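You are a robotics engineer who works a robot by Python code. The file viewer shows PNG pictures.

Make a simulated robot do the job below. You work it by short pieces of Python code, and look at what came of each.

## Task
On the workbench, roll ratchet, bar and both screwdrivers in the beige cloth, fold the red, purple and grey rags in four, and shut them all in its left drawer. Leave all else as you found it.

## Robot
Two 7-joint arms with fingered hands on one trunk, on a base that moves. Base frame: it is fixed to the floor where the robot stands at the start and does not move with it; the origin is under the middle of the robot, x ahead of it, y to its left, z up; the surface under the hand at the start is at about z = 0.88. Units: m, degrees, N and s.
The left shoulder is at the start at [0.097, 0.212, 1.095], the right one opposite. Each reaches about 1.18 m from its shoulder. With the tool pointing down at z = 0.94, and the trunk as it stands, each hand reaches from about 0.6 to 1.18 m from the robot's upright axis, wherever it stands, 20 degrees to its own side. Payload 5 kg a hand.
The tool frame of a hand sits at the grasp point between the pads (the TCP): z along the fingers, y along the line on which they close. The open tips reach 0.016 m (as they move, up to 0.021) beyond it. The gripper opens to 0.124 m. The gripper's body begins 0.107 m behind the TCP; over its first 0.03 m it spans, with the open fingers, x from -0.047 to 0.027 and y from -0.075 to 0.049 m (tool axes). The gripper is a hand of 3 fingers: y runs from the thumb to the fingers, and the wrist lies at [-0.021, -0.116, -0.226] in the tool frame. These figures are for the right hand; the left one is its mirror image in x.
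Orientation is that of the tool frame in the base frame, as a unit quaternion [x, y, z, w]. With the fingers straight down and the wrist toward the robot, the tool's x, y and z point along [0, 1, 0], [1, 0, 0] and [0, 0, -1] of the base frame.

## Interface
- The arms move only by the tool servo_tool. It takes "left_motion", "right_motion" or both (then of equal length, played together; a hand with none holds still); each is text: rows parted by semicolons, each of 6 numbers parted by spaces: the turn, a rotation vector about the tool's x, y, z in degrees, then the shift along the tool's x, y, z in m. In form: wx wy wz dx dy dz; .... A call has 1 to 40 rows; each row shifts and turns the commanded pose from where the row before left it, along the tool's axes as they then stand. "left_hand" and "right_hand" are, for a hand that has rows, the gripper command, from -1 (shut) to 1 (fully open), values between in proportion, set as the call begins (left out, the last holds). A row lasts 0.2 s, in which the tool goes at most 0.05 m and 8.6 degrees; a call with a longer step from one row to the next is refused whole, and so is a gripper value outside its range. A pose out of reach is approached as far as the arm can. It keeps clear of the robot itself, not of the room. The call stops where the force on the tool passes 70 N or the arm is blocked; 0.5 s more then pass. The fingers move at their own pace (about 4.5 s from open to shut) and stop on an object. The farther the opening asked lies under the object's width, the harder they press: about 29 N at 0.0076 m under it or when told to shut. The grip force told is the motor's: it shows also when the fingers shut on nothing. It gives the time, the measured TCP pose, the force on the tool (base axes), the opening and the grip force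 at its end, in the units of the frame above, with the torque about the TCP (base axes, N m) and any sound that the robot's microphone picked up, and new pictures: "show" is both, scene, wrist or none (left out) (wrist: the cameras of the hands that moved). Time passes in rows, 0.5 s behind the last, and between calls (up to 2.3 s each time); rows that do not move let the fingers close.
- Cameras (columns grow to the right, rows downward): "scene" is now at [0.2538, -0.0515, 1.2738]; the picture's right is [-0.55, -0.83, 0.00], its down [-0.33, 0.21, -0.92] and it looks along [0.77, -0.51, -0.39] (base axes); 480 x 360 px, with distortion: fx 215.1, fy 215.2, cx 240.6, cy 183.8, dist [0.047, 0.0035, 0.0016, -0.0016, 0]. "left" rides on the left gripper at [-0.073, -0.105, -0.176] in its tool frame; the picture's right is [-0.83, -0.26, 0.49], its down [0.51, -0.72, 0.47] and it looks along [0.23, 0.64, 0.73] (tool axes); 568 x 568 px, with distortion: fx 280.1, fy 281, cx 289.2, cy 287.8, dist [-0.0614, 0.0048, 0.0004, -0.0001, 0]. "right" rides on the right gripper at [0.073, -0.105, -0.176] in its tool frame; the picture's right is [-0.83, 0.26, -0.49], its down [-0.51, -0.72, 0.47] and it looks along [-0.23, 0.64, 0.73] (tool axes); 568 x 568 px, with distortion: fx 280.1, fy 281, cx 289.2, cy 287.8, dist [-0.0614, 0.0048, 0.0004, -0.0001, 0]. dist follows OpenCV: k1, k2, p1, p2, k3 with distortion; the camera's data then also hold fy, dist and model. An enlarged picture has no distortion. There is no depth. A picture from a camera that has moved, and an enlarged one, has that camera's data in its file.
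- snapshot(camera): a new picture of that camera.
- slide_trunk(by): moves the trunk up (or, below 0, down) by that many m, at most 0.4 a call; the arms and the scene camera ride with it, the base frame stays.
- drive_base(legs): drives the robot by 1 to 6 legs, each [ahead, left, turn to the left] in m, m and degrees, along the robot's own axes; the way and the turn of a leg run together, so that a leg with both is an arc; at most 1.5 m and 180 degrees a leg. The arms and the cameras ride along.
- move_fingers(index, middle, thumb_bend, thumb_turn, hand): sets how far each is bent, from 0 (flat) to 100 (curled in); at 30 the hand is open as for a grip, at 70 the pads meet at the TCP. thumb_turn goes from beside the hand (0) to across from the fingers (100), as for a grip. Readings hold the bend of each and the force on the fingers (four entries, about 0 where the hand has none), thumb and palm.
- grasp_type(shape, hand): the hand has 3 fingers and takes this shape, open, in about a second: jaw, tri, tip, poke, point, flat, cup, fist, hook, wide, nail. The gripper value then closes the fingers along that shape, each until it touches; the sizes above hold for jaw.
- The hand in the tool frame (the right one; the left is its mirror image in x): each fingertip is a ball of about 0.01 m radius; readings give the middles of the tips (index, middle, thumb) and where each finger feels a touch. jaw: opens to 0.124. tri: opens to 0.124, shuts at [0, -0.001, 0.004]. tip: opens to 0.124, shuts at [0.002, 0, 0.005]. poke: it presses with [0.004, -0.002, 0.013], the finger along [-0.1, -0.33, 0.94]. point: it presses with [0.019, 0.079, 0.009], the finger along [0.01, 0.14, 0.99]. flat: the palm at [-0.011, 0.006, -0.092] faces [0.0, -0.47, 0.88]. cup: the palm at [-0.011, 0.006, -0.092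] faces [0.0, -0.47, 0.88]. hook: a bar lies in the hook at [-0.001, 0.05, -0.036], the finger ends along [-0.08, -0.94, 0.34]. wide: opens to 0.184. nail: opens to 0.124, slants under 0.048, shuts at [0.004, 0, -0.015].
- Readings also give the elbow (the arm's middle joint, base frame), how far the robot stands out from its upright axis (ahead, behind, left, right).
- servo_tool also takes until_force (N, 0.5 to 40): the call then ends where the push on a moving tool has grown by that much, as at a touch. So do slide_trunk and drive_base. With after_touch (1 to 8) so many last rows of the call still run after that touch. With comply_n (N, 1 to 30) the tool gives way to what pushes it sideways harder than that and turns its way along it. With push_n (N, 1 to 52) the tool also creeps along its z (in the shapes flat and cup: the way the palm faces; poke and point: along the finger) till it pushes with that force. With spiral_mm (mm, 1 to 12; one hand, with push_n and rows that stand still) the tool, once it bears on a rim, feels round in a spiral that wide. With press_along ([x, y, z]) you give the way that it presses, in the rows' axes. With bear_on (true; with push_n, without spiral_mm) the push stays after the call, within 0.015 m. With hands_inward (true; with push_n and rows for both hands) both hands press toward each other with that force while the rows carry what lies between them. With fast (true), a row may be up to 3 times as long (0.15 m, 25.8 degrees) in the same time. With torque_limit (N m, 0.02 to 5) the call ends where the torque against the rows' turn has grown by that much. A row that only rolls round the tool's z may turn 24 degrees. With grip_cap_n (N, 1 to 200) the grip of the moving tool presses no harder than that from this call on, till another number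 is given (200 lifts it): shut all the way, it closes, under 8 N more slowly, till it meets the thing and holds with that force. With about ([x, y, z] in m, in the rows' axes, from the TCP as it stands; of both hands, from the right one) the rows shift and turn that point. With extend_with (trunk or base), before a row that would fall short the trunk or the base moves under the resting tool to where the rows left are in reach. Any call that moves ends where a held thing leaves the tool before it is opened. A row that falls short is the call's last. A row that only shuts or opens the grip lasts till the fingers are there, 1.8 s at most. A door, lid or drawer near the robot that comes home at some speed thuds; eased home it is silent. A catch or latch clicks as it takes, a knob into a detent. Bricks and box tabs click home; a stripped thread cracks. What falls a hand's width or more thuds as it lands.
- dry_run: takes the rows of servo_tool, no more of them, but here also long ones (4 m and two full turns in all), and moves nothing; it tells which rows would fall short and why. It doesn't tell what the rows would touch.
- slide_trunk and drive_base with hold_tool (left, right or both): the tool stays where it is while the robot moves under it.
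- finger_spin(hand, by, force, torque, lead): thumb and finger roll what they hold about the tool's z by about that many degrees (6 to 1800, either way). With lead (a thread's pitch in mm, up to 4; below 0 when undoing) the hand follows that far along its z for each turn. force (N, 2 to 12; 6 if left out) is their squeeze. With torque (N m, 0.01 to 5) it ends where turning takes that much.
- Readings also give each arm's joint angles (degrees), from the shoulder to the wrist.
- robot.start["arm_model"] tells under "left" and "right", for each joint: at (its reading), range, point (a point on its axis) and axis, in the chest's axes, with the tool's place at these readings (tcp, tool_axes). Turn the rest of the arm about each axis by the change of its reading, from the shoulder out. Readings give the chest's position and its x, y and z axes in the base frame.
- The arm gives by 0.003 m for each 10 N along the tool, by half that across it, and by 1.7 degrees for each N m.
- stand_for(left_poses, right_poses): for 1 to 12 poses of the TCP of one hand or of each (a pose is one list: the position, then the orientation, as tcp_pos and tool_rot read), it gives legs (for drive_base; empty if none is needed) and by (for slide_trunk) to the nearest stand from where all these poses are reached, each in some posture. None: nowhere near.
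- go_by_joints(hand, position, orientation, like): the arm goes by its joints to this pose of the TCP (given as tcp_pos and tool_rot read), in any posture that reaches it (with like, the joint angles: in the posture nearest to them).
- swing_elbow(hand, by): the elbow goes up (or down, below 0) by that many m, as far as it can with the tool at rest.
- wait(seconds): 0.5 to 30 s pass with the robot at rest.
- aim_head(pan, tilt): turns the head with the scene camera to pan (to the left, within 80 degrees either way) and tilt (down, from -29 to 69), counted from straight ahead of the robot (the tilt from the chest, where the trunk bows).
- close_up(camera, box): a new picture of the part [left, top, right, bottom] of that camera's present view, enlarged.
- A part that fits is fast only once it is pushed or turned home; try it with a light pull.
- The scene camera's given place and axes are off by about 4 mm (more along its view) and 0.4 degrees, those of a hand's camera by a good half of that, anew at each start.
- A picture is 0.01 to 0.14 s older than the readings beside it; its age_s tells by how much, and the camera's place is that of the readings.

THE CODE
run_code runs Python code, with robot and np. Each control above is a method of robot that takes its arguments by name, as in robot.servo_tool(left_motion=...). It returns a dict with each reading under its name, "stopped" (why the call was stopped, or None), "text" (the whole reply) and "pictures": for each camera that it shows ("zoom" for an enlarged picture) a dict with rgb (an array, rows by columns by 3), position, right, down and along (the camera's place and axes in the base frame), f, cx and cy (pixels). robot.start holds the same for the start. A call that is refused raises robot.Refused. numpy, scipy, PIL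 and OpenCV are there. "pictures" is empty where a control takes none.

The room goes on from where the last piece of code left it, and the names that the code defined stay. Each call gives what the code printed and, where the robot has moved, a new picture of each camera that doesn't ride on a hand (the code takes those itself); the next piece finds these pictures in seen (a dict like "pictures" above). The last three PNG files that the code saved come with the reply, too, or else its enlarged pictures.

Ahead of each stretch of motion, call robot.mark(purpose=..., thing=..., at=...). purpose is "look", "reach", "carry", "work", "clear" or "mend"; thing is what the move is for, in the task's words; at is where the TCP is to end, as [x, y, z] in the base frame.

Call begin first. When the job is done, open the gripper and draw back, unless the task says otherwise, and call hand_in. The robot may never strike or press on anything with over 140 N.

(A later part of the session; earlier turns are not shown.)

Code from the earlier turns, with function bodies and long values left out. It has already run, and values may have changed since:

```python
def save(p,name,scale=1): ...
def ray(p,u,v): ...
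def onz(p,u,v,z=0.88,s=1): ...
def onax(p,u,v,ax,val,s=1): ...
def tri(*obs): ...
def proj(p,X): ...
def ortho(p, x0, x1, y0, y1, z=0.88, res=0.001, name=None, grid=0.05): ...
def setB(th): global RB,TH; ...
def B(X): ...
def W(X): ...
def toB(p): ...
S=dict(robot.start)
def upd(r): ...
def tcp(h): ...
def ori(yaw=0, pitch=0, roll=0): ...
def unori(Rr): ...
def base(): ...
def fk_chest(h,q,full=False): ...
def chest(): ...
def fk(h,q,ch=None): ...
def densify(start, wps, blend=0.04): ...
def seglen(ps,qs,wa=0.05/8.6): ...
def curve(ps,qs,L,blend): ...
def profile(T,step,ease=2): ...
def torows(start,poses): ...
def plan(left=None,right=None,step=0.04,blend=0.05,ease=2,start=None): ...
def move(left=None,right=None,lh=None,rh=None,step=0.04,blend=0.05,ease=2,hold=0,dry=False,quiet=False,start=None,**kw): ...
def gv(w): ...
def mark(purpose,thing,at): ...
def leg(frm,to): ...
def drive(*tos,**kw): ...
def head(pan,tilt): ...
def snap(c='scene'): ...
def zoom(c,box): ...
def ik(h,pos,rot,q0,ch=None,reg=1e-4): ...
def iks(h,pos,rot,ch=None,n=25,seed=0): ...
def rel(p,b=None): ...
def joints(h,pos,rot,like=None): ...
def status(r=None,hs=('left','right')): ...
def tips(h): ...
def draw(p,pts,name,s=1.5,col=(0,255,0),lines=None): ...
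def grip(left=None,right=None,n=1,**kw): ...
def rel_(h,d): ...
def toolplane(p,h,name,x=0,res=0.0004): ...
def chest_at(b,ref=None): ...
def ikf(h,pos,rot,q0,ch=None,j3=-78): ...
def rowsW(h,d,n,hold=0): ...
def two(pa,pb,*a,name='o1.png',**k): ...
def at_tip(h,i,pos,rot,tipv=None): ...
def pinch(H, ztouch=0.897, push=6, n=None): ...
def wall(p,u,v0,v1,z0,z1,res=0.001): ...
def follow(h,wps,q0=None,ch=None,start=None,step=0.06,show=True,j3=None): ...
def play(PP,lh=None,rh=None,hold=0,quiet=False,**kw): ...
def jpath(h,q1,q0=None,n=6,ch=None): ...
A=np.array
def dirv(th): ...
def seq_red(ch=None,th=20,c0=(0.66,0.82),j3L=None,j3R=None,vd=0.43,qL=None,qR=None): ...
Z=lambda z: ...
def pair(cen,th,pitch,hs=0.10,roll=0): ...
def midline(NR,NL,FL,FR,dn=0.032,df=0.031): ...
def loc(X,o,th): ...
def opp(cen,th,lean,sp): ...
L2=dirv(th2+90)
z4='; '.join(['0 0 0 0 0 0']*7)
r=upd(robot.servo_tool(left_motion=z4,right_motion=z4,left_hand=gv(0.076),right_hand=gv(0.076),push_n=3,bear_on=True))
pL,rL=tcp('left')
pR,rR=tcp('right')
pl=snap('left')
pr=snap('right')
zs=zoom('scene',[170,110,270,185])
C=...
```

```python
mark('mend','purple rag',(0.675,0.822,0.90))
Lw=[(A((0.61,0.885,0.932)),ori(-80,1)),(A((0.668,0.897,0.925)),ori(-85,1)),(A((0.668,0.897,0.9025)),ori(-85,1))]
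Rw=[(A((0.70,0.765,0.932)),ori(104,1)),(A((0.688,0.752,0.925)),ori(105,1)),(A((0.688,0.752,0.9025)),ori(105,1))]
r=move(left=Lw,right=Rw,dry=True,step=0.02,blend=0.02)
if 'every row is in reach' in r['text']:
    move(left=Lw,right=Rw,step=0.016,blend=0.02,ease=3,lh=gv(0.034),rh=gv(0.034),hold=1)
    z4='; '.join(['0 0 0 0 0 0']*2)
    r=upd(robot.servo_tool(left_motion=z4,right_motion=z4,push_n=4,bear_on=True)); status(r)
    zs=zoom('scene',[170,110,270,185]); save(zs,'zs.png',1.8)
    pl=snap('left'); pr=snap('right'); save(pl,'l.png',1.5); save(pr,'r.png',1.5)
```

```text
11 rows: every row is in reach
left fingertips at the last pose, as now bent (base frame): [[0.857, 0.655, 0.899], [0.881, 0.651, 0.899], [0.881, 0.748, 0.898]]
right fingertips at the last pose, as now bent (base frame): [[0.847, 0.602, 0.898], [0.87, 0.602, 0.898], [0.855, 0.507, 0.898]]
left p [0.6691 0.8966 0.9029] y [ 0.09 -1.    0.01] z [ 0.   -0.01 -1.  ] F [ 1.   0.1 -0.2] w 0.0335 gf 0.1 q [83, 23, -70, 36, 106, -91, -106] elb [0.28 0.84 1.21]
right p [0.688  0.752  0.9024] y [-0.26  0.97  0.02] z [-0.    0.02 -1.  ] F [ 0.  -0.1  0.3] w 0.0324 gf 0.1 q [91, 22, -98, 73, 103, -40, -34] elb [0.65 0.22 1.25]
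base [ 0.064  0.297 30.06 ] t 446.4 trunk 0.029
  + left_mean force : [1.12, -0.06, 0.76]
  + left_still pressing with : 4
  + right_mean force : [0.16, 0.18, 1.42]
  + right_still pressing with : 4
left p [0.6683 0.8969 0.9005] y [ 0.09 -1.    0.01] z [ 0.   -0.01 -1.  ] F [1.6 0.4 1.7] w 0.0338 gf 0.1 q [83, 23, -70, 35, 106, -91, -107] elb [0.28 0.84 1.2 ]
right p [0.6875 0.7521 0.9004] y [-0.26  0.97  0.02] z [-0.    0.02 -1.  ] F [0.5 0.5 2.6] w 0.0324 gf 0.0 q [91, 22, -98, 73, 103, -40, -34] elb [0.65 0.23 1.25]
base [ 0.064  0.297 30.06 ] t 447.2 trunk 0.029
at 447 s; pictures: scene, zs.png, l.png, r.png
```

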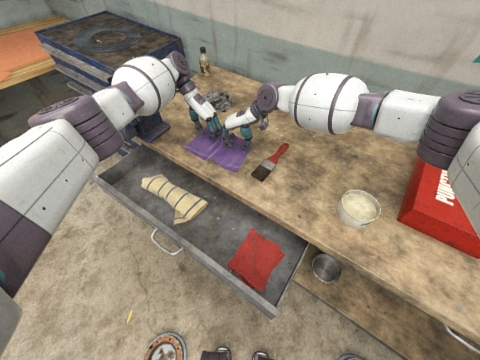

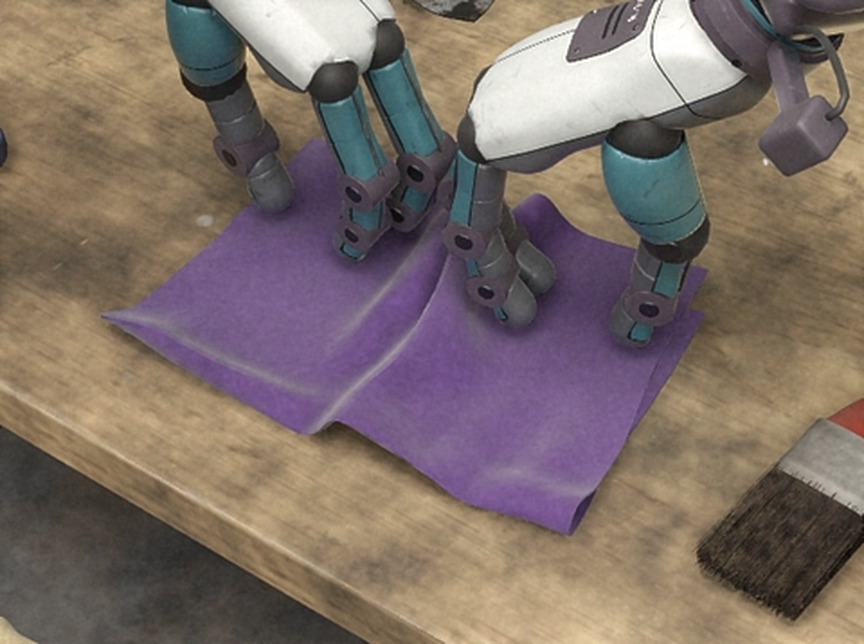

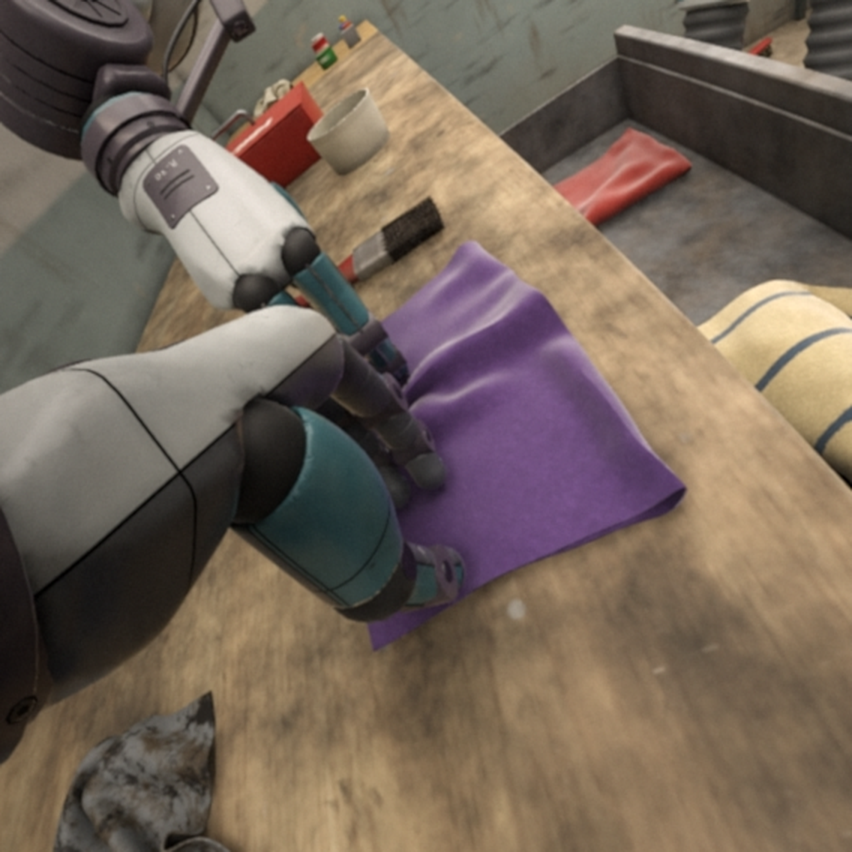

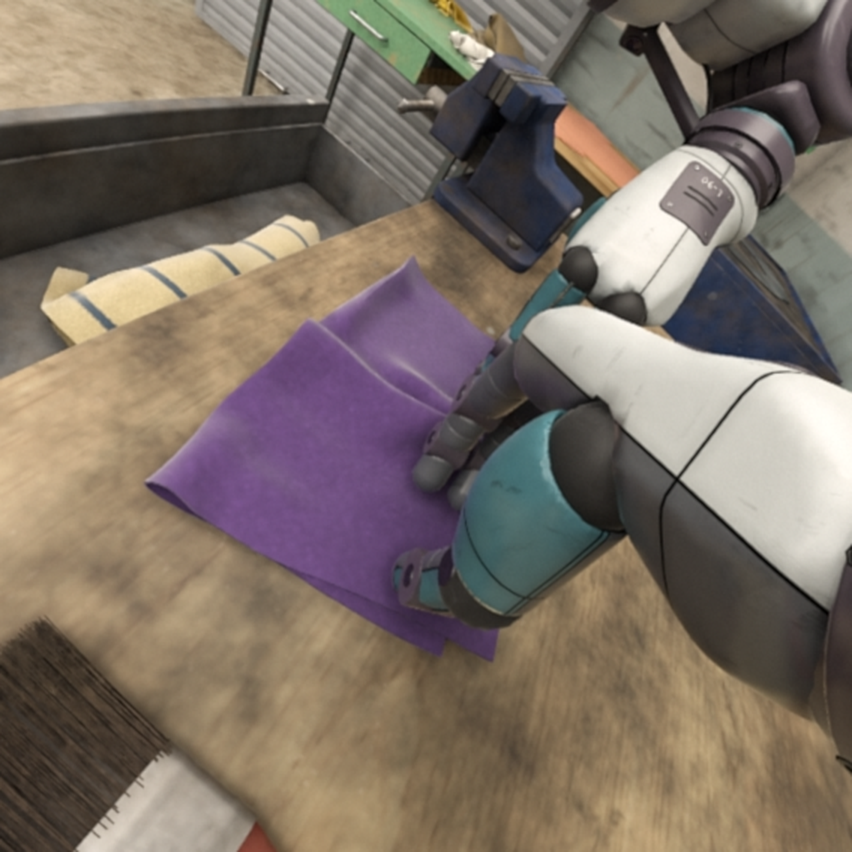

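```python
l3=dirv(100)
pL,rL=tcp('left');pR,rR=tcp('right')
move(left=[(pL+l3*0.015,ori(-81,1))],right=[(pR-l3*0.021,ori(100,1))],step=0.003,push_n=4,ease=1)
pL,rL=tcp('left');pR,rR=tcp('right')
move(left=[(pL+Z(0.025),None),(A((0.62,0.89,0.95)),ori(-80,1))],right=[(pR+Z(0.025),None),(A((0.70,0.755,0.95)),ori(100,1))],step=0.015,blend=0.015,lh=gv(0.066),rh=gv(0.066))
zs=zoom('scene',[170,110,270,185]); save(zs,'zs.png',1.8)
pl=snap('left'); pr=snap('right'); save(pl,'l.png',1.5); save(pr,'r.png',1.5)
```

```text
left p [0.6661 0.9109 0.9013] y [ 0.15 -0.99  0.02] z [ 0.   -0.02 -1.  ] F [ 0.9 -1.5  4.6] w 0.0328 gf 0.1 q [83, 23, -70, 33, 107, -91, -106] elb [0.28 0.84 1.21]
right p [0.6913 0.7311 0.9002] y [-0.17  0.99  0.02] z [-0.01  0.02 -1.  ] F [-0.2  1.5  3.5] w 0.0338 gf 0.0 q [92, 25, -100, 78, 98, -37, -24] elb [0.66 0.2  1.26]
base [ 0.064  0.297 30.06 ] t 449.9 trunk 0.029
left p [0.6194 0.8904 0.9477] y [ 0.18 -0.98  0.02] z [ 0.   -0.02 -1.  ] F [ 1.1  0.1 -0.2] w 0.0659 gf 0.1 q [80, 35, -68, 58, 108, -88, -92] elb [0.19 0.9  1.21]
right p [0.6997 0.7548 0.9485] y [-0.18  0.98  0.02] z [-0.    0.02 -1.  ] F [0.  0.2 0.6] w 0.0652 gf 0.0 q [95, 23, -99, 76, 100, -40, -24] elb [0.66 0.22 1.28]
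base [ 0.064  0.297 30.06 ] t 452.0 trunk 0.029
at 452 s; pictures: scene, zs.png, l.png, r.png
```

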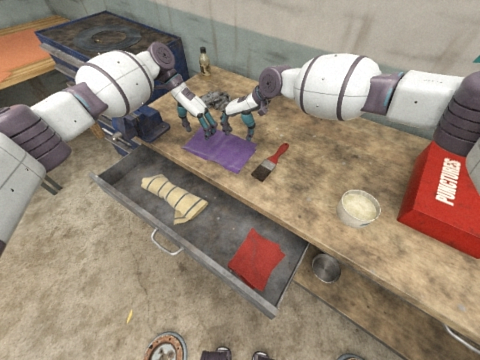

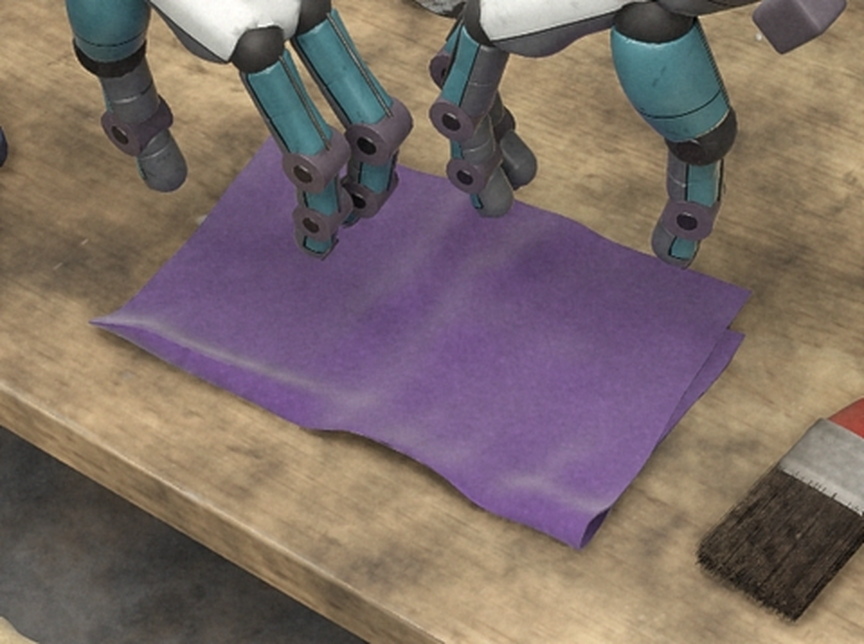

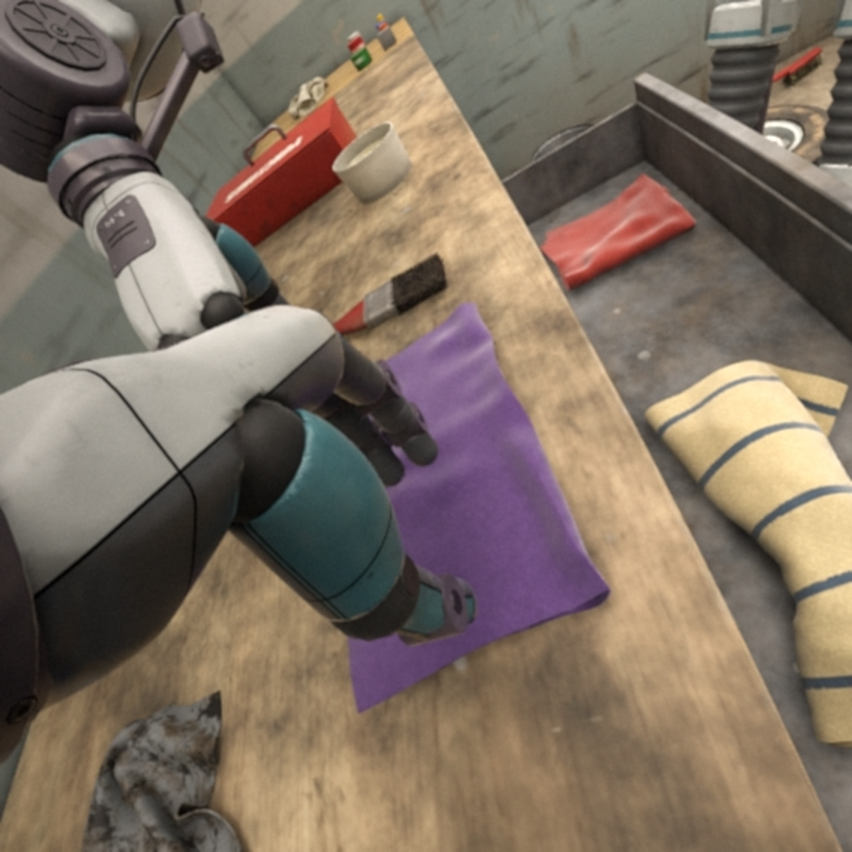

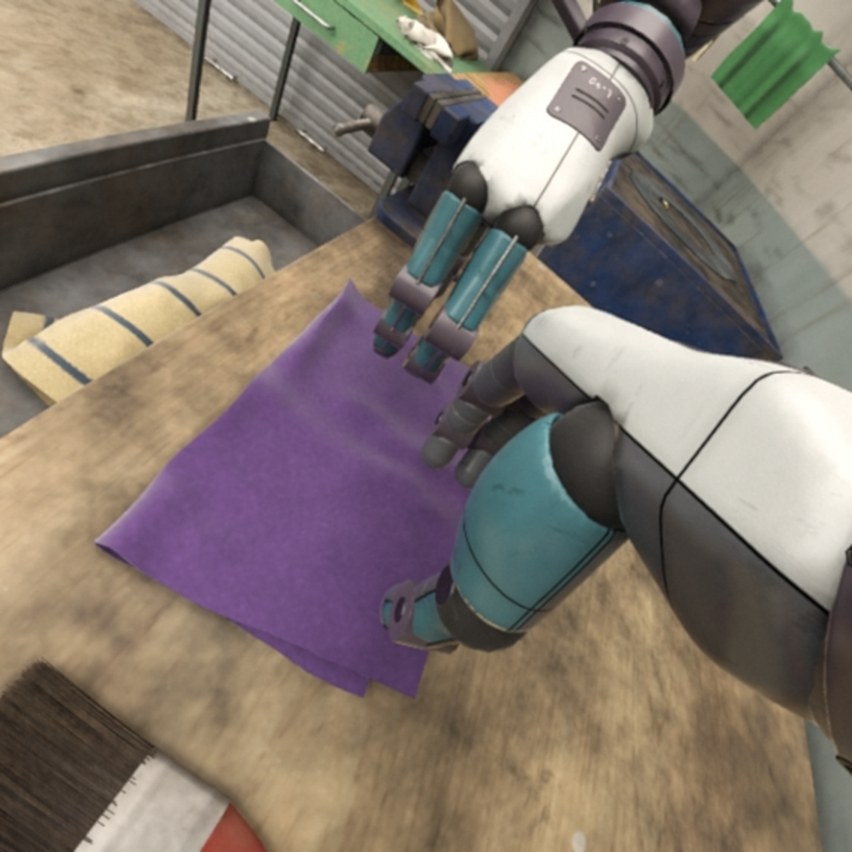

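```python
C={'NR':tri((pl,468,303,1.5),(zs,588,538,1.8),(pr,95,543,1.5)),'NL':tri((pl,610,593,1.5),(zs,88,322,1.8),(pr,351,281,1.5)),'FL':(onz(pl,359,712,0.886,1.5),),'FR':(onz(pr,415,698,0.886,1.5),onz(zs,752,293,0.886,1.8)),'FRlow':(onz(pr,363,696,0.885,1.5),onz(zs,745,335,0.885,1.8))}
for k,X in C.items(): print(k,X)
print('left edge',[onz(pl,x,y,0.887,1.5).round(4) for x,y in [(560,614),(500,638),(430,674)]])
print('right edge',[onz(pr,x,y,0.887,1.5).round(4) for x,y in [(150,578),(230,620),(310,657)]],[onz(pr,x,y,0.885,1.5).round(4) for x,y in [(300,665)]])
print('near edge',[onz(pl,x,y,0.892,1.5).round(4) for x,y in [(495,362),(528,418),(570,515)]])
print('far edge',[onz(zs,x,y,0.887,1.8).round(4) for x,y in [(420,172),(580,225),(640,253)]])
```

```text
NR (array([0.5846, 0.6681, 0.8927]), [0.0032, 0.0021, 0.0039])
NL (array([0.5537, 0.9316, 0.8934]), [0.0013, 0.002, 0.0014])
FL (array([0.7145, 0.9637, 0.886 ]),)
FR (array([0.7549, 0.6963, 0.886 ]), array([0.757 , 0.6925, 0.886 ]))
FRlow (array([0.728 , 0.6831, 0.885 ]), array([0.7323, 0.6805, 0.885 ]))
left edge [array([0.5815, 0.9353, 0.887 ]), array([0.6169, 0.9401, 0.887 ]), array([0.6626, 0.9506, 0.887 ])]
right edge [array([0.6083, 0.6717, 0.887 ]), array([0.6498, 0.677 , 0.887 ]), array([0.693 , 0.6839, 0.887 ])] [array([0.6911, 0.6787, 0.885 ])]
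near edge [array([0.5785, 0.7518, 0.892 ]), array([0.5671, 0.8133, 0.892 ]), array([0.5605, 0.8872, 0.892 ])]
far edge [array([0.7332, 0.8759, 0.887 ]), array([0.7477, 0.7869, 0.887 ]), array([0.7482, 0.7514, 0.887 ])]
at 452 s; pictures: none, as the robot has not moved
```

```python
pn=A((0.5995,0.8037));pf=A((0.698,0.8198));th2=9.3
mark('mend','purple rag',(0.649,0.812,0.90))
Lw=[(np.r_[pn+A((0,0.02)),0.94],ori(th2-90,0.8)),(np.r_[pn,0.925],ori(th2-90,0.8)),(np.r_[pn,0.9025],ori(th2-90,0.8))]
Rw=[(np.r_[pf-A((0,0.02)),0.94],ori(th2+90,0.4)),(np.r_[pf,0.925],ori(th2+90,0.4)),(np.r_[pf,0.9025],ori(th2+90,0.4))]
move(left=Lw,right=Rw,step=0.018,blend=0.02,ease=3)
z4='; '.join(['0 0 0 0 0 0']*3)
r=upd(robot.servo_tool(left_motion=z4,right_motion=z4,push_n=7,bear_on=True)); status(r)
for h in ('left','right'): print(tips(h),B(A(S[h+'_wrist_torque'])))
```

```text
left p [0.6002 0.8044 0.9027] y [ 0.17 -0.99  0.01] z [ 0.   -0.01 -1.  ] F [ 1.   0.4 -0.4] w 0.0659 gf 0.0 q [75, 38, -69, 72, 106, -80, -84] elb [0.16 0.9  1.17]
right p [0.6973 0.8203 0.9031] y [-0.17  0.99  0.01] z [-0.    0.01 -1.  ] F [ 0.1 -0.2  0.4] w 0.0652 gf 0.0 q [91, 13, -98, 62, 101, -40, -29] elb [0.63 0.29 1.24]
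base [ 0.064  0.297 30.06 ] t 454.5 trunk 0.029
  + left_mean force : [1.22, 0.12, 2.48]
  + left_still pressing with : 7
  + right_mean force : [-0.05, -0.02, 2.39]
  + right_still pressing with : 7
left p [0.6    0.8032 0.8995] y [ 0.17 -0.99  0.01] z [ 0.01 -0.01 -1.  ] F [1.  0.9 7.3] w 0.0662 gf 0.1 q [75, 37, -69, 72, 105, -80, -84] elb [0.16 0.9  1.17]
right p [0.6974 0.8201 0.8995] y [-0.16  0.99  0.01] z [ 0.    0.01 -1.  ] F [0.1 0.2 7.8] w 0.0655 gf 0.1 q [90, 13, -97, 62, 101, -40, -29] elb [0.63 0.29 1.24]
base [ 0.064  0.297 30.06 ] t 455.3 trunk 0.029
[[0.5992 0.7595 0.8946]
 [0.6232 0.7646 0.8951]
 [0.5922 0.847  0.8952]] [ 0.1394  0.1395 -0.08  ]
[[0.6816 0.8604 0.895 ]
 [0.7052 0.8643 0.8946]
 [0.7049 0.7764 0.8961]] [-0.2344 -0.0919  0.    ]
at 455 s; pictures: scene
```

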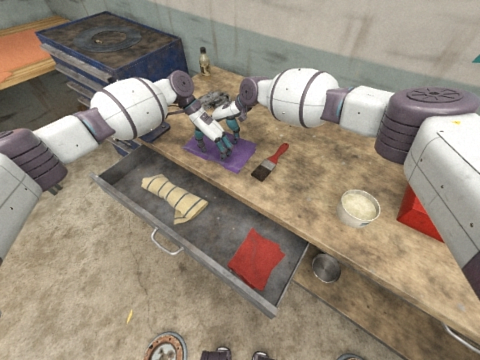

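```python
mark('work','purple rag',(0.649,0.812,0.90))
z4='; '.join(['0 0 0 0 0 0']*12)
r=upd(robot.servo_tool(left_motion=z4,right_motion=z4,left_hand=-1,right_hand=-1,push_n=7,grip_cap_n=200)); status(r)
for h in ('left','right'): print(tips(h),B(A(S[h+'_wrist_torque'])))
pl=snap('left'); pr=snap('right'); zs=zoom('scene',[170,110,270,185]); save(zs,'zs.png',1.8); save(pl,'l.png',1.5); save(pr,'r.png',1.5)
```

```text
+ left_mean force : [2.63, -1.09, 6.62]
  + right_mean force : [-1.29, 0.04, 6.67]
left p [0.6006 0.803  0.8994] y [ 0.17 -0.99  0.01] z [ 0.01 -0.01 -1.  ] F [3.  0.1 6.6] w 0.0 gf 28.8 q [75, 37, -69, 72, 105, -80, -84] elb [0.16 0.9  1.17]
right p [0.6972 0.8206 0.9001] y [-0.16  0.99  0.01] z [ 0.    0.01 -1.  ] F [-1.3 -1.2  7.2] w 0.0 gf 29.2 q [90, 13, -97, 62, 101, -40, -29] elb [0.63 0.29 1.24]
base [ 0.064  0.297 30.06 ] t 460.8 trunk 0.029
[[0.5926 0.7987 0.8947]
 [0.6128 0.8019 0.8944]
 [0.5986 0.8205 0.8946]] [ 0.0469  0.1775 -0.12  ]
[[0.6869 0.8216 0.8951]
 [0.7117 0.825  0.8979]
 [0.6992 0.8036 0.896 ]] [-0.0778  0.0211 -0.03  ]
at 461 s; pictures: scene, zs.png, l.png, r.png
```

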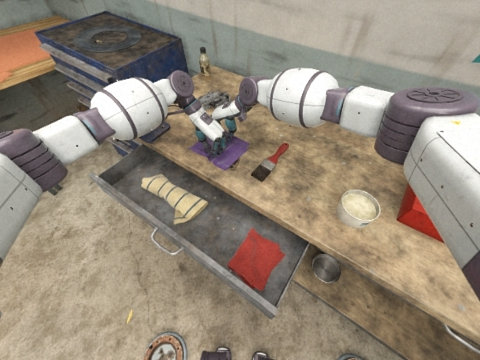

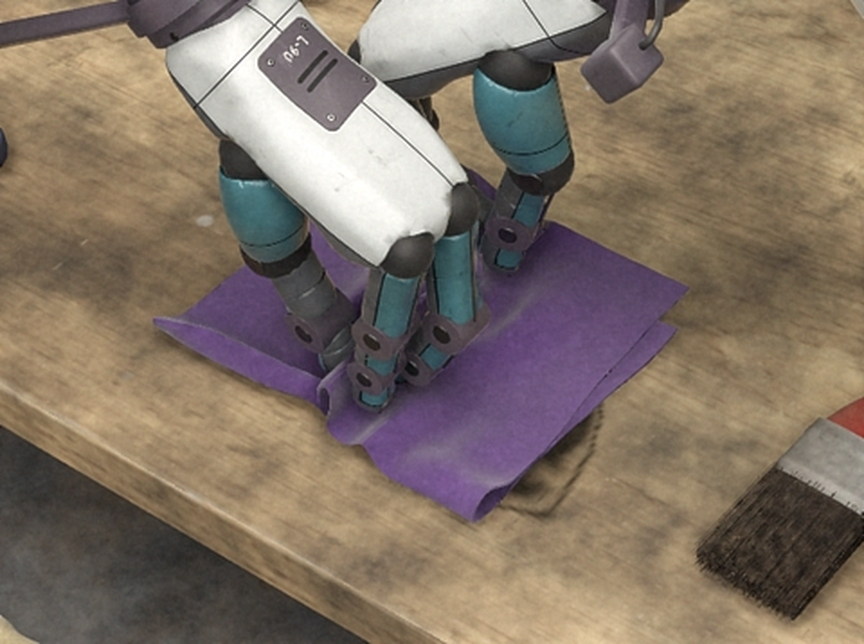

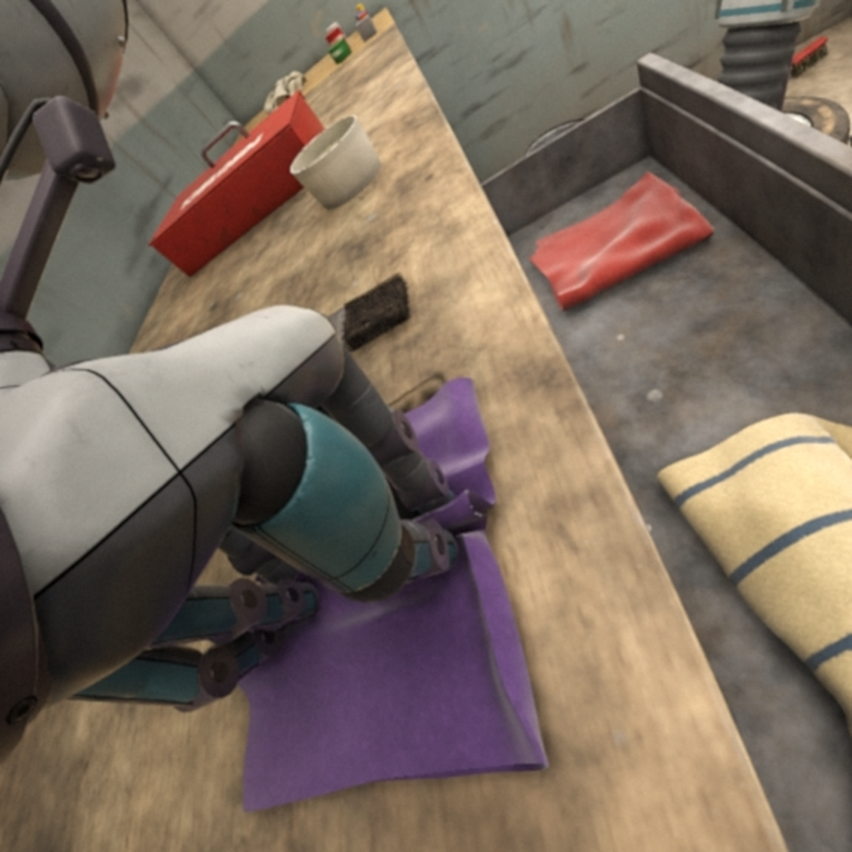

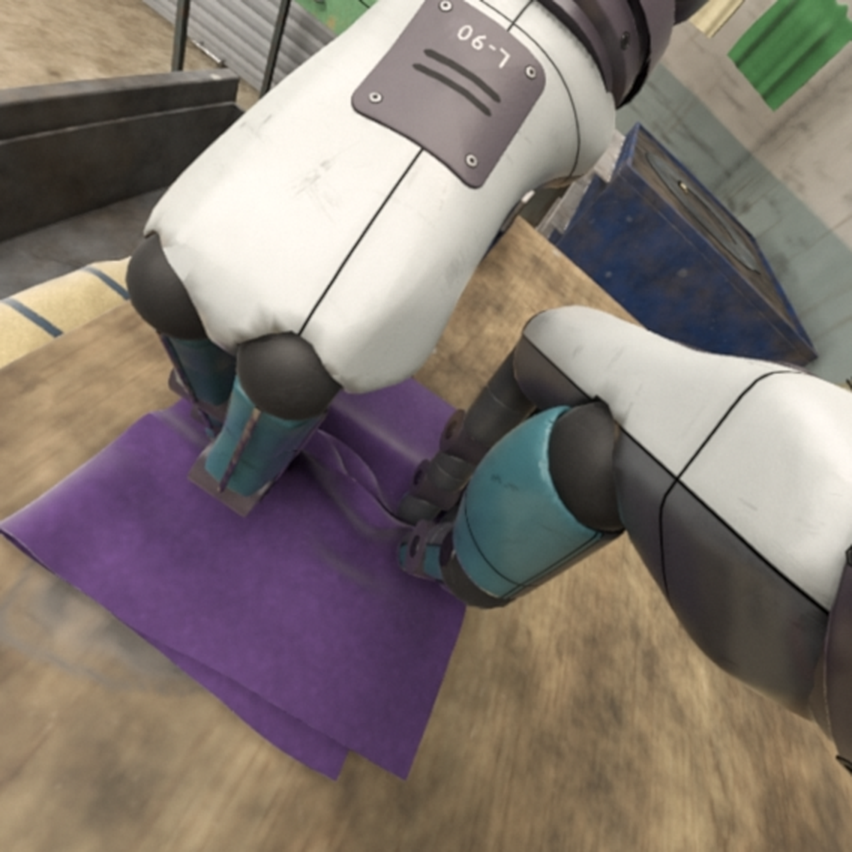

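```python
tl=tips('left');tr=tips('right')
cl=(tl[2]+(tl[0]+tl[1])/2)/2;cr=(tr[2]+(tr[0]+tr[1])/2)/2
ts=np.degrees(np.arctan2(*(cr-cl)[1::-1]));print(cl,cr,ts)
C={'NR':tri((pl,466,378,1.5),(zs,484,512,1.8),(pr,0,528,1.5))[0],'NL':tri((pl,548,766,1.5),(zs,152,321,1.8))[0],'FL':onz(pl,245,810,0.886,1.5),'FR':onz(pr,405,780,0.886,1.5),'FRlow':onz(pr,336,780,0.885,1.5)}
for k,X in C.items(): print(k,X.round(4),loc(X,cl,ts))
```

```text
[0.6007 0.8104 0.8946] [0.6993 0.8134 0.8962] 1.7442577328798252
NR [0.5688 0.7137 0.8922] [-0.035 -0.096 -0.002]
NL [0.5715 0.9076 0.8932] [-0.026  0.098 -0.001]
FL [0.7339 0.9157 0.886 ] [ 0.136  0.101 -0.009]
FR [0.7394 0.7216 0.886 ] [ 0.136 -0.093 -0.009]
FRlow [0.7133 0.7101 0.885 ] [ 0.11  -0.104 -0.01 ]
at 461 s; pictures: none, as the robot has not moved
```

```python
pL,rL=tcp('left');pR,rR=tcp('right');cen=(pL+pR)/2
sp=0.0965;uc=0.404;td=5
mark('carry','purple rag',(uc,0.465,0.885))
P=[opp(cen+Z(0.07),th2,0.5,sp),opp(cen+Z(0.135)+A((-0.02,-0.01,0)),th2,2,sp),opp((0.52,0.70,1.035),8,10,sp),opp((0.42,0.52,0.975),td,34,sp),opp((uc,0.465,0.885),td,43,sp)]
r=move(left=[p[0] for p in P],right=[p[1] for p in P],dry=True,step=0.022)
if 'every row is in reach' in r['text']:
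    move(left=[p[0] for p in P],right=[p[1] for p in P],step=0.022,ease=3)
    ps=snap('scene')
    print(tips('left'),tips('right'))
    zs=zoom('scene',[195,200,305,300]); save(zs,'zs.png',1.7)
    zl=zoom('left',[130,300,420,530]); save(zl,'zl.png',1.5)
    pr=snap('right'); save(pr,'r.png',1.5)
```

```text
30 rows: every row is in reach
left fingertips at the last pose, as now bent (base frame): [[0.451, 0.354, 0.881], [0.471, 0.351, 0.881], [0.462, 0.368, 0.868]]
right fingertips at the last pose, as now bent (base frame): [[0.547, 0.34, 0.877], [0.57, 0.337, 0.879], [0.553, 0.325, 0.892]]
left p [0.3547 0.4623 0.8826] y [ 0.07 -0.73  0.68] z [ 0.05 -0.68 -0.73] F [ 3.  -0.5 -0.5] w 0.0 gf 28.6 q [41, 49, -64, 112, 129, -57, -93] elb [-0.04  0.87  1.06]
right p [0.4524 0.4687 0.8827] y [-0.06  0.73 -0.68] z [ 0.06 -0.68 -0.73] F [-1.9  1.5  0.5] w 0.0 gf 29.4 q [106, 23, -124, 117, 80, -65, 30] elb [0.67 0.22 1.36]
base [ 0.064  0.297 30.06 ] t 467.5 trunk 0.029
[[0.3465 0.4563 0.8811]
 [0.3669 0.4577 0.8808]
 [0.3546 0.4722 0.8672]] [[0.4426 0.4663 0.8773]
 [0.4665 0.4679 0.8797]
 [0.4524 0.4543 0.8911]]
at 468 s; pictures: scene, zs.png, zl.png, r.png
```

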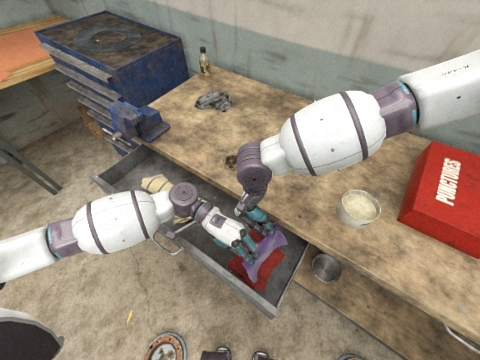

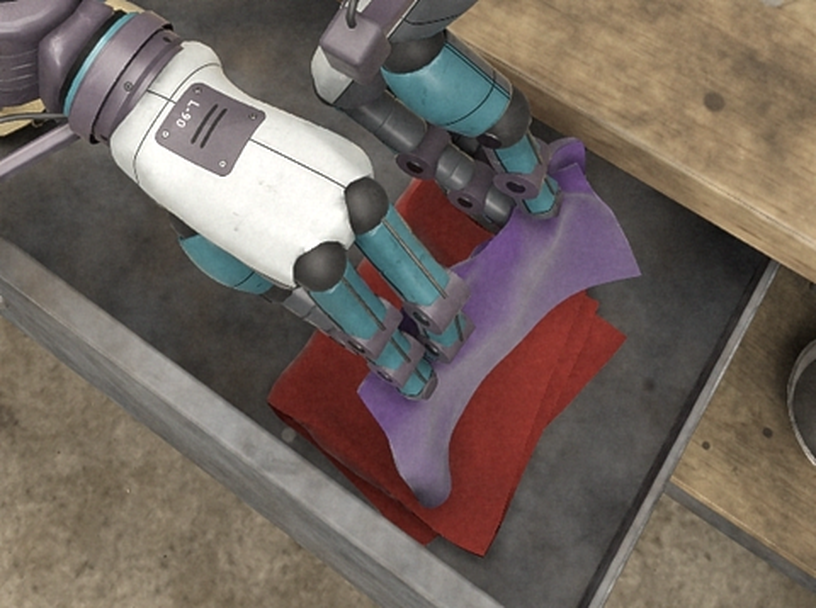

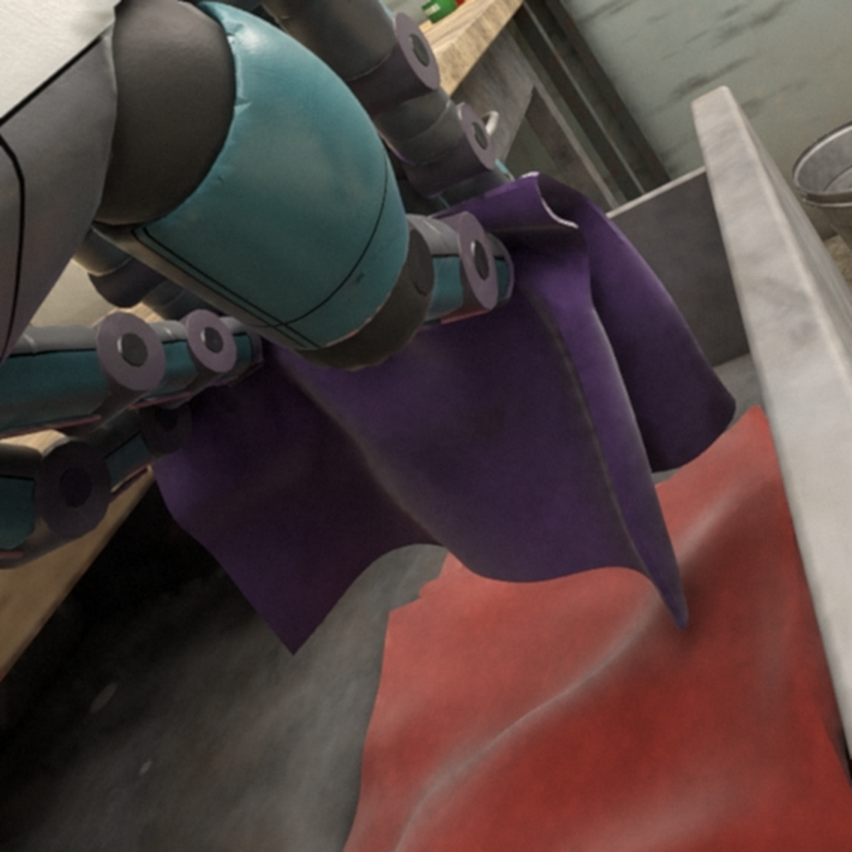

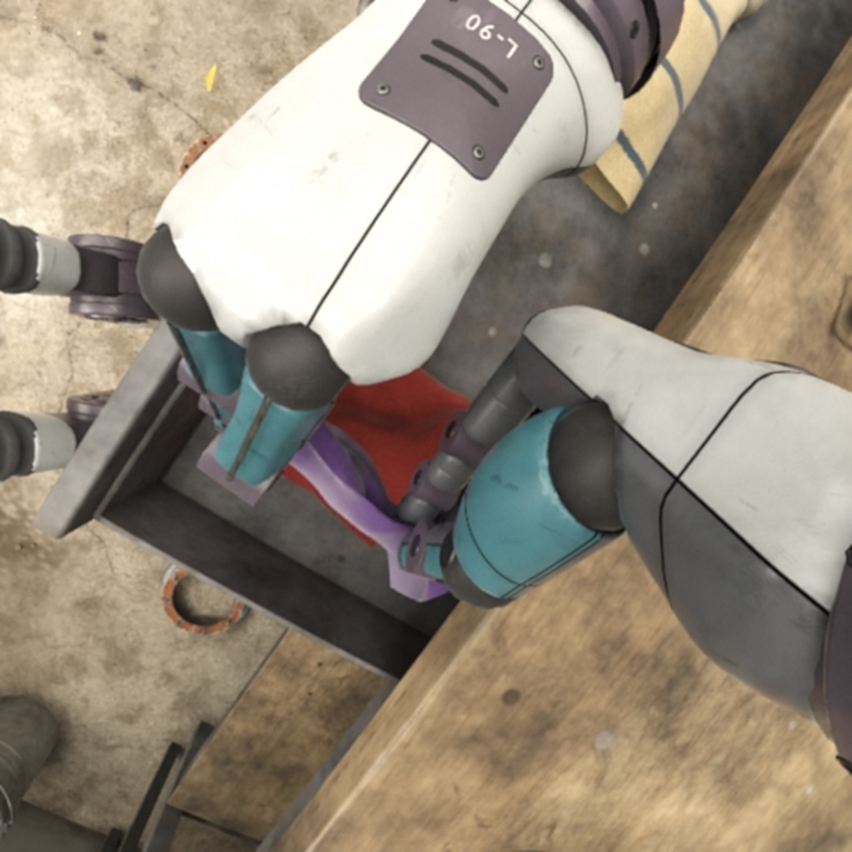

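```python
for v in (0.465,0.48,0.495): print(onax(zl,685,630,1,v,1.5),onax(zl,294,654,1,v,1.5))
sp=0.0955;td=4
P=[opp((uc,0.474,0.864),td,44,sp),opp((uc,0.505,0.847),td,44,sp),opp((uc,0.548,0.826),td,41,sp)]
mark('carry','purple rag',(uc,0.62,0.765))
move(left=[p[0] for p in P],right=[p[1] for p in P],step=0.013,blend=0.015)
zs=zoom('scene',[185,195,295,295]); save(zs,'zs.png',1.7)
zl=zoom('left',[130,300,420,530]); save(zl,'zl.png',1.5)
pr=snap('right'); save(pr,'r.png',1.5)
```

```text
[0.3679 0.465  0.7399] [0.4993 0.465  0.7724]
[0.3597 0.48   0.7559] [0.4806 0.48   0.7857]
[0.3515 0.495  0.7718] [0.4618 0.495  0.7991]
left p [0.3561 0.5449 0.8255] y [ 0.05 -0.75  0.66] z [ 0.04 -0.66 -0.75] F [ 1.7 -0.4 -0.6] w 0.0 gf 28.9 q [40, 50, -62, 101, 132, -67, -102] elb [-0.05  0.88  1.06]
right p [0.4516 0.5511 0.825 ] y [-0.06  0.75 -0.66] z [ 0.05 -0.66 -0.75] F [-0.9  0.5  1. ] w 0.0 gf 29.0 q [100, 15, -122, 104, 80, -63, 28] elb [0.65 0.28 1.3 ]
base [ 0.064  0.297 30.06 ] t 471.1 trunk 0.029
at 471 s; pictures: scene, zs.png, zl.png, r.png
```

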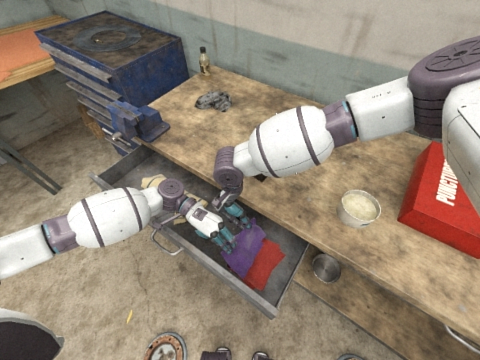

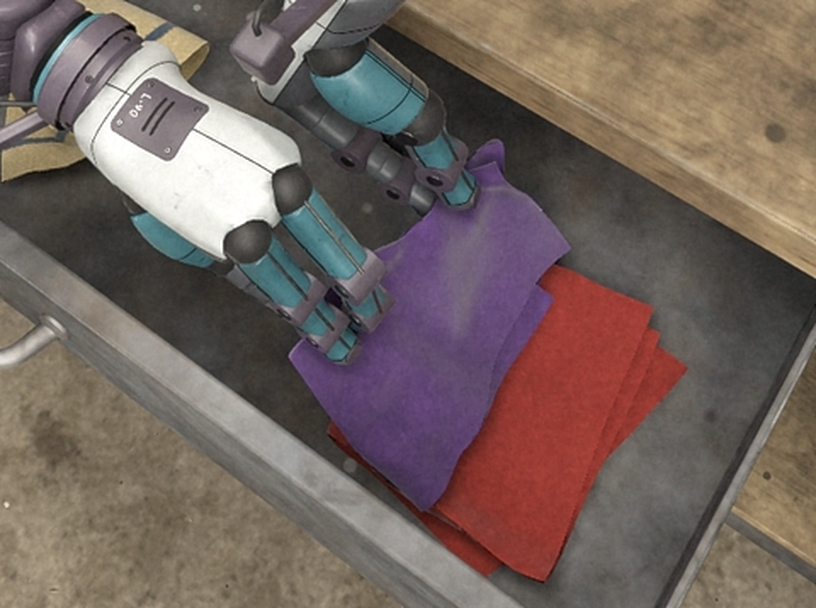

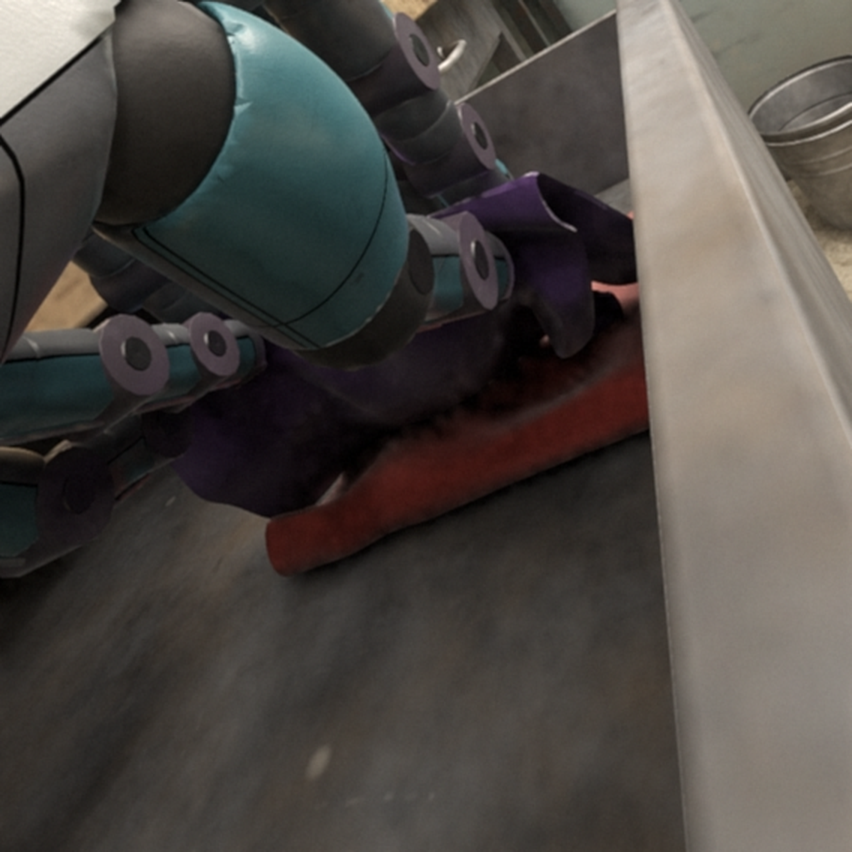

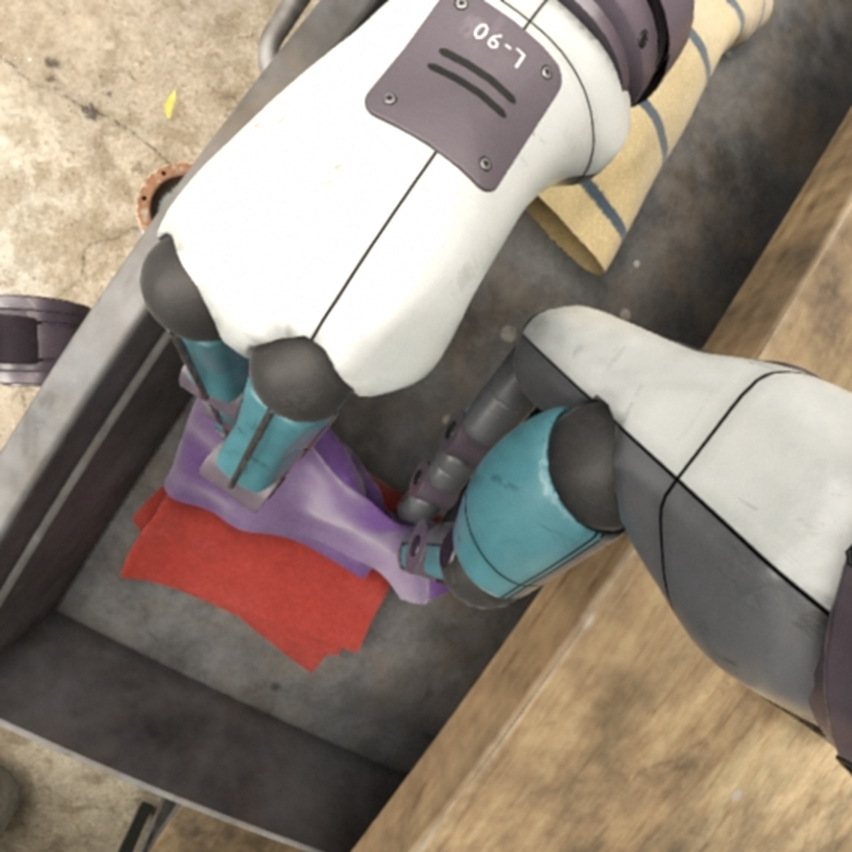

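```python
P=[opp((uc,0.597,0.792),td,32,sp),opp((uc,0.626,0.766),td,25,sp)]
move(left=[p[0] for p in P],right=[p[1] for p in P],step=0.014,blend=0.02)
zs=zoom('scene',[185,195,295,295]); save(zs,'zs.png',1.7)
zl=zoom('left',[130,200,420,490]); save(zl,'zl.png',1.5)
pr=snap('right'); save(pr,'r.png',1.5)
```

```text
left p [0.3568 0.6228 0.7654] y [ 0.06 -0.9   0.42] z [ 0.03 -0.42 -0.91] F [ 1.4 -0.2 -0.3] w 0.0 gf 29.3 q [44, 52, -65, 97, 120, -66, -100] elb [-0.04  0.89  1.09]
right p [0.452  0.6297 0.767 ] y [-0.06  0.9  -0.43] z [ 0.03 -0.42 -0.91] F [-0.5  0.4  0.8] w 0.0 gf 29.0 q [93, 14, -120, 98, 66, -49, 31] elb [0.64 0.28 1.25]
base [ 0.064  0.297 30.06 ] t 473.5 trunk 0.029
at 474 s; pictures: scene, zs.png, zl.png, r.png
```

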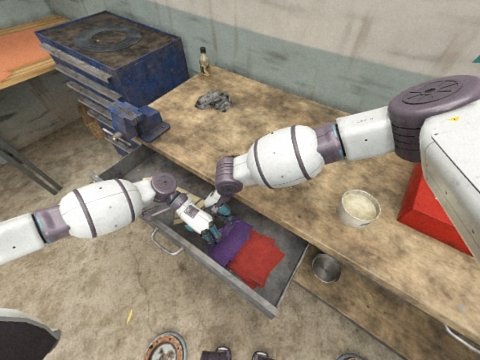

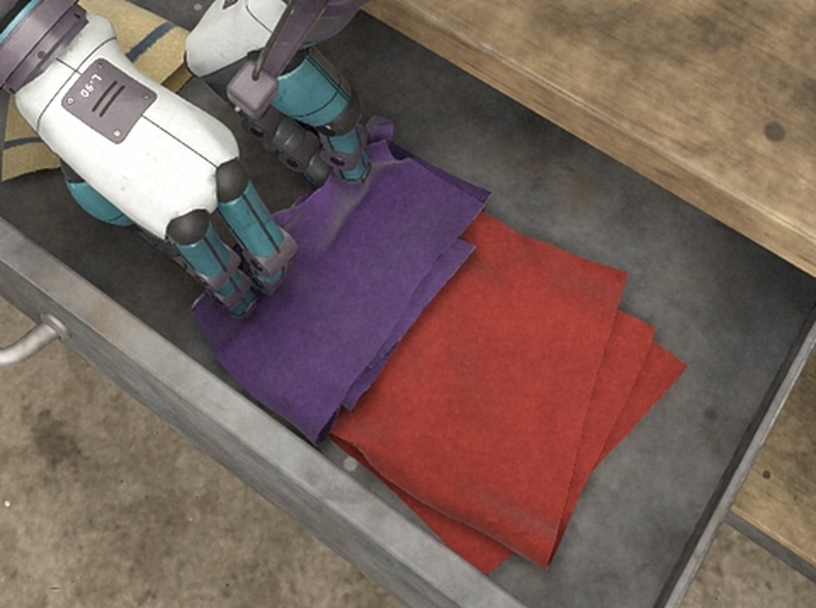

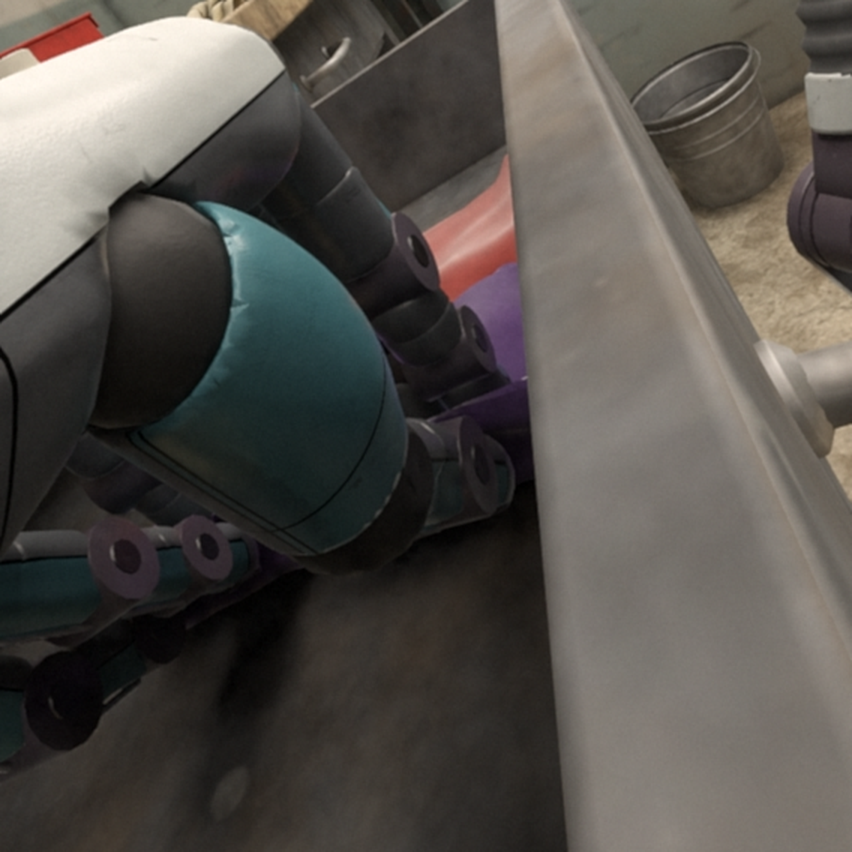

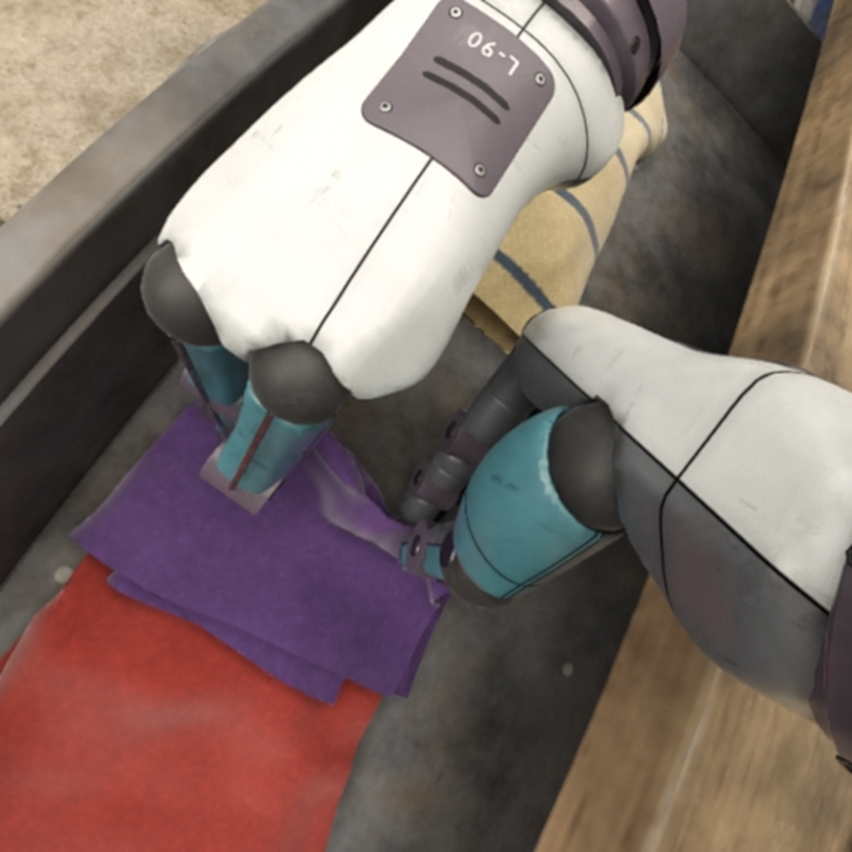

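```python
mark('clear','purple rag',(uc,0.68,0.90))
d=A((0,0.018,0.004))
r=upd(robot.servo_tool(left_motion=rowsW('left',d,6),right_motion=rowsW('right',d,6),left_hand=gv(0.05),right_hand=gv(0.05)))
P=[opp((uc,0.658,0.795),td,23,sp),opp((uc,0.68,0.90),2,10,sp+0.005)]
move(left=[p[0] for p in P],right=[p[1] for p in P],step=0.022,blend=0.03)
ps=snap('scene')
zs=zoom('scene',[195,200,295,300]); save(zs,'zs.png',1.9)
pr=snap('right'); save(pr,'r.png',1.5); pl=snap('left')
ortho(zs,0.29,0.53,0.34,0.70,z=0.742,res=0.0004,name='o.png',grid=0.02)
```

```text
left p [0.3539 0.6778 0.9   ] y [ 0.04 -0.98  0.17] z [ 0.01 -0.17 -0.98] F [ 1.   0.1 -0.3] w 0.0486 gf 0.1 q [56, 61, -64, 113, 111, -70, -81] elb [-0.06  0.94  1.17]
right p [0.4548 0.6811 0.9009] y [-0.03  0.98 -0.17] z [ 0.   -0.17 -0.99] F [-0.3 -0.2  0.6] w 0.0508 gf 0.1 q [100, 20, -113, 109, 61, -46, 39] elb [0.66 0.24 1.31]
base [ 0.064  0.297 30.06 ] t 477.6 trunk 0.029
at 478 s; pictures: scene, zs.png, r.png, o.png
```

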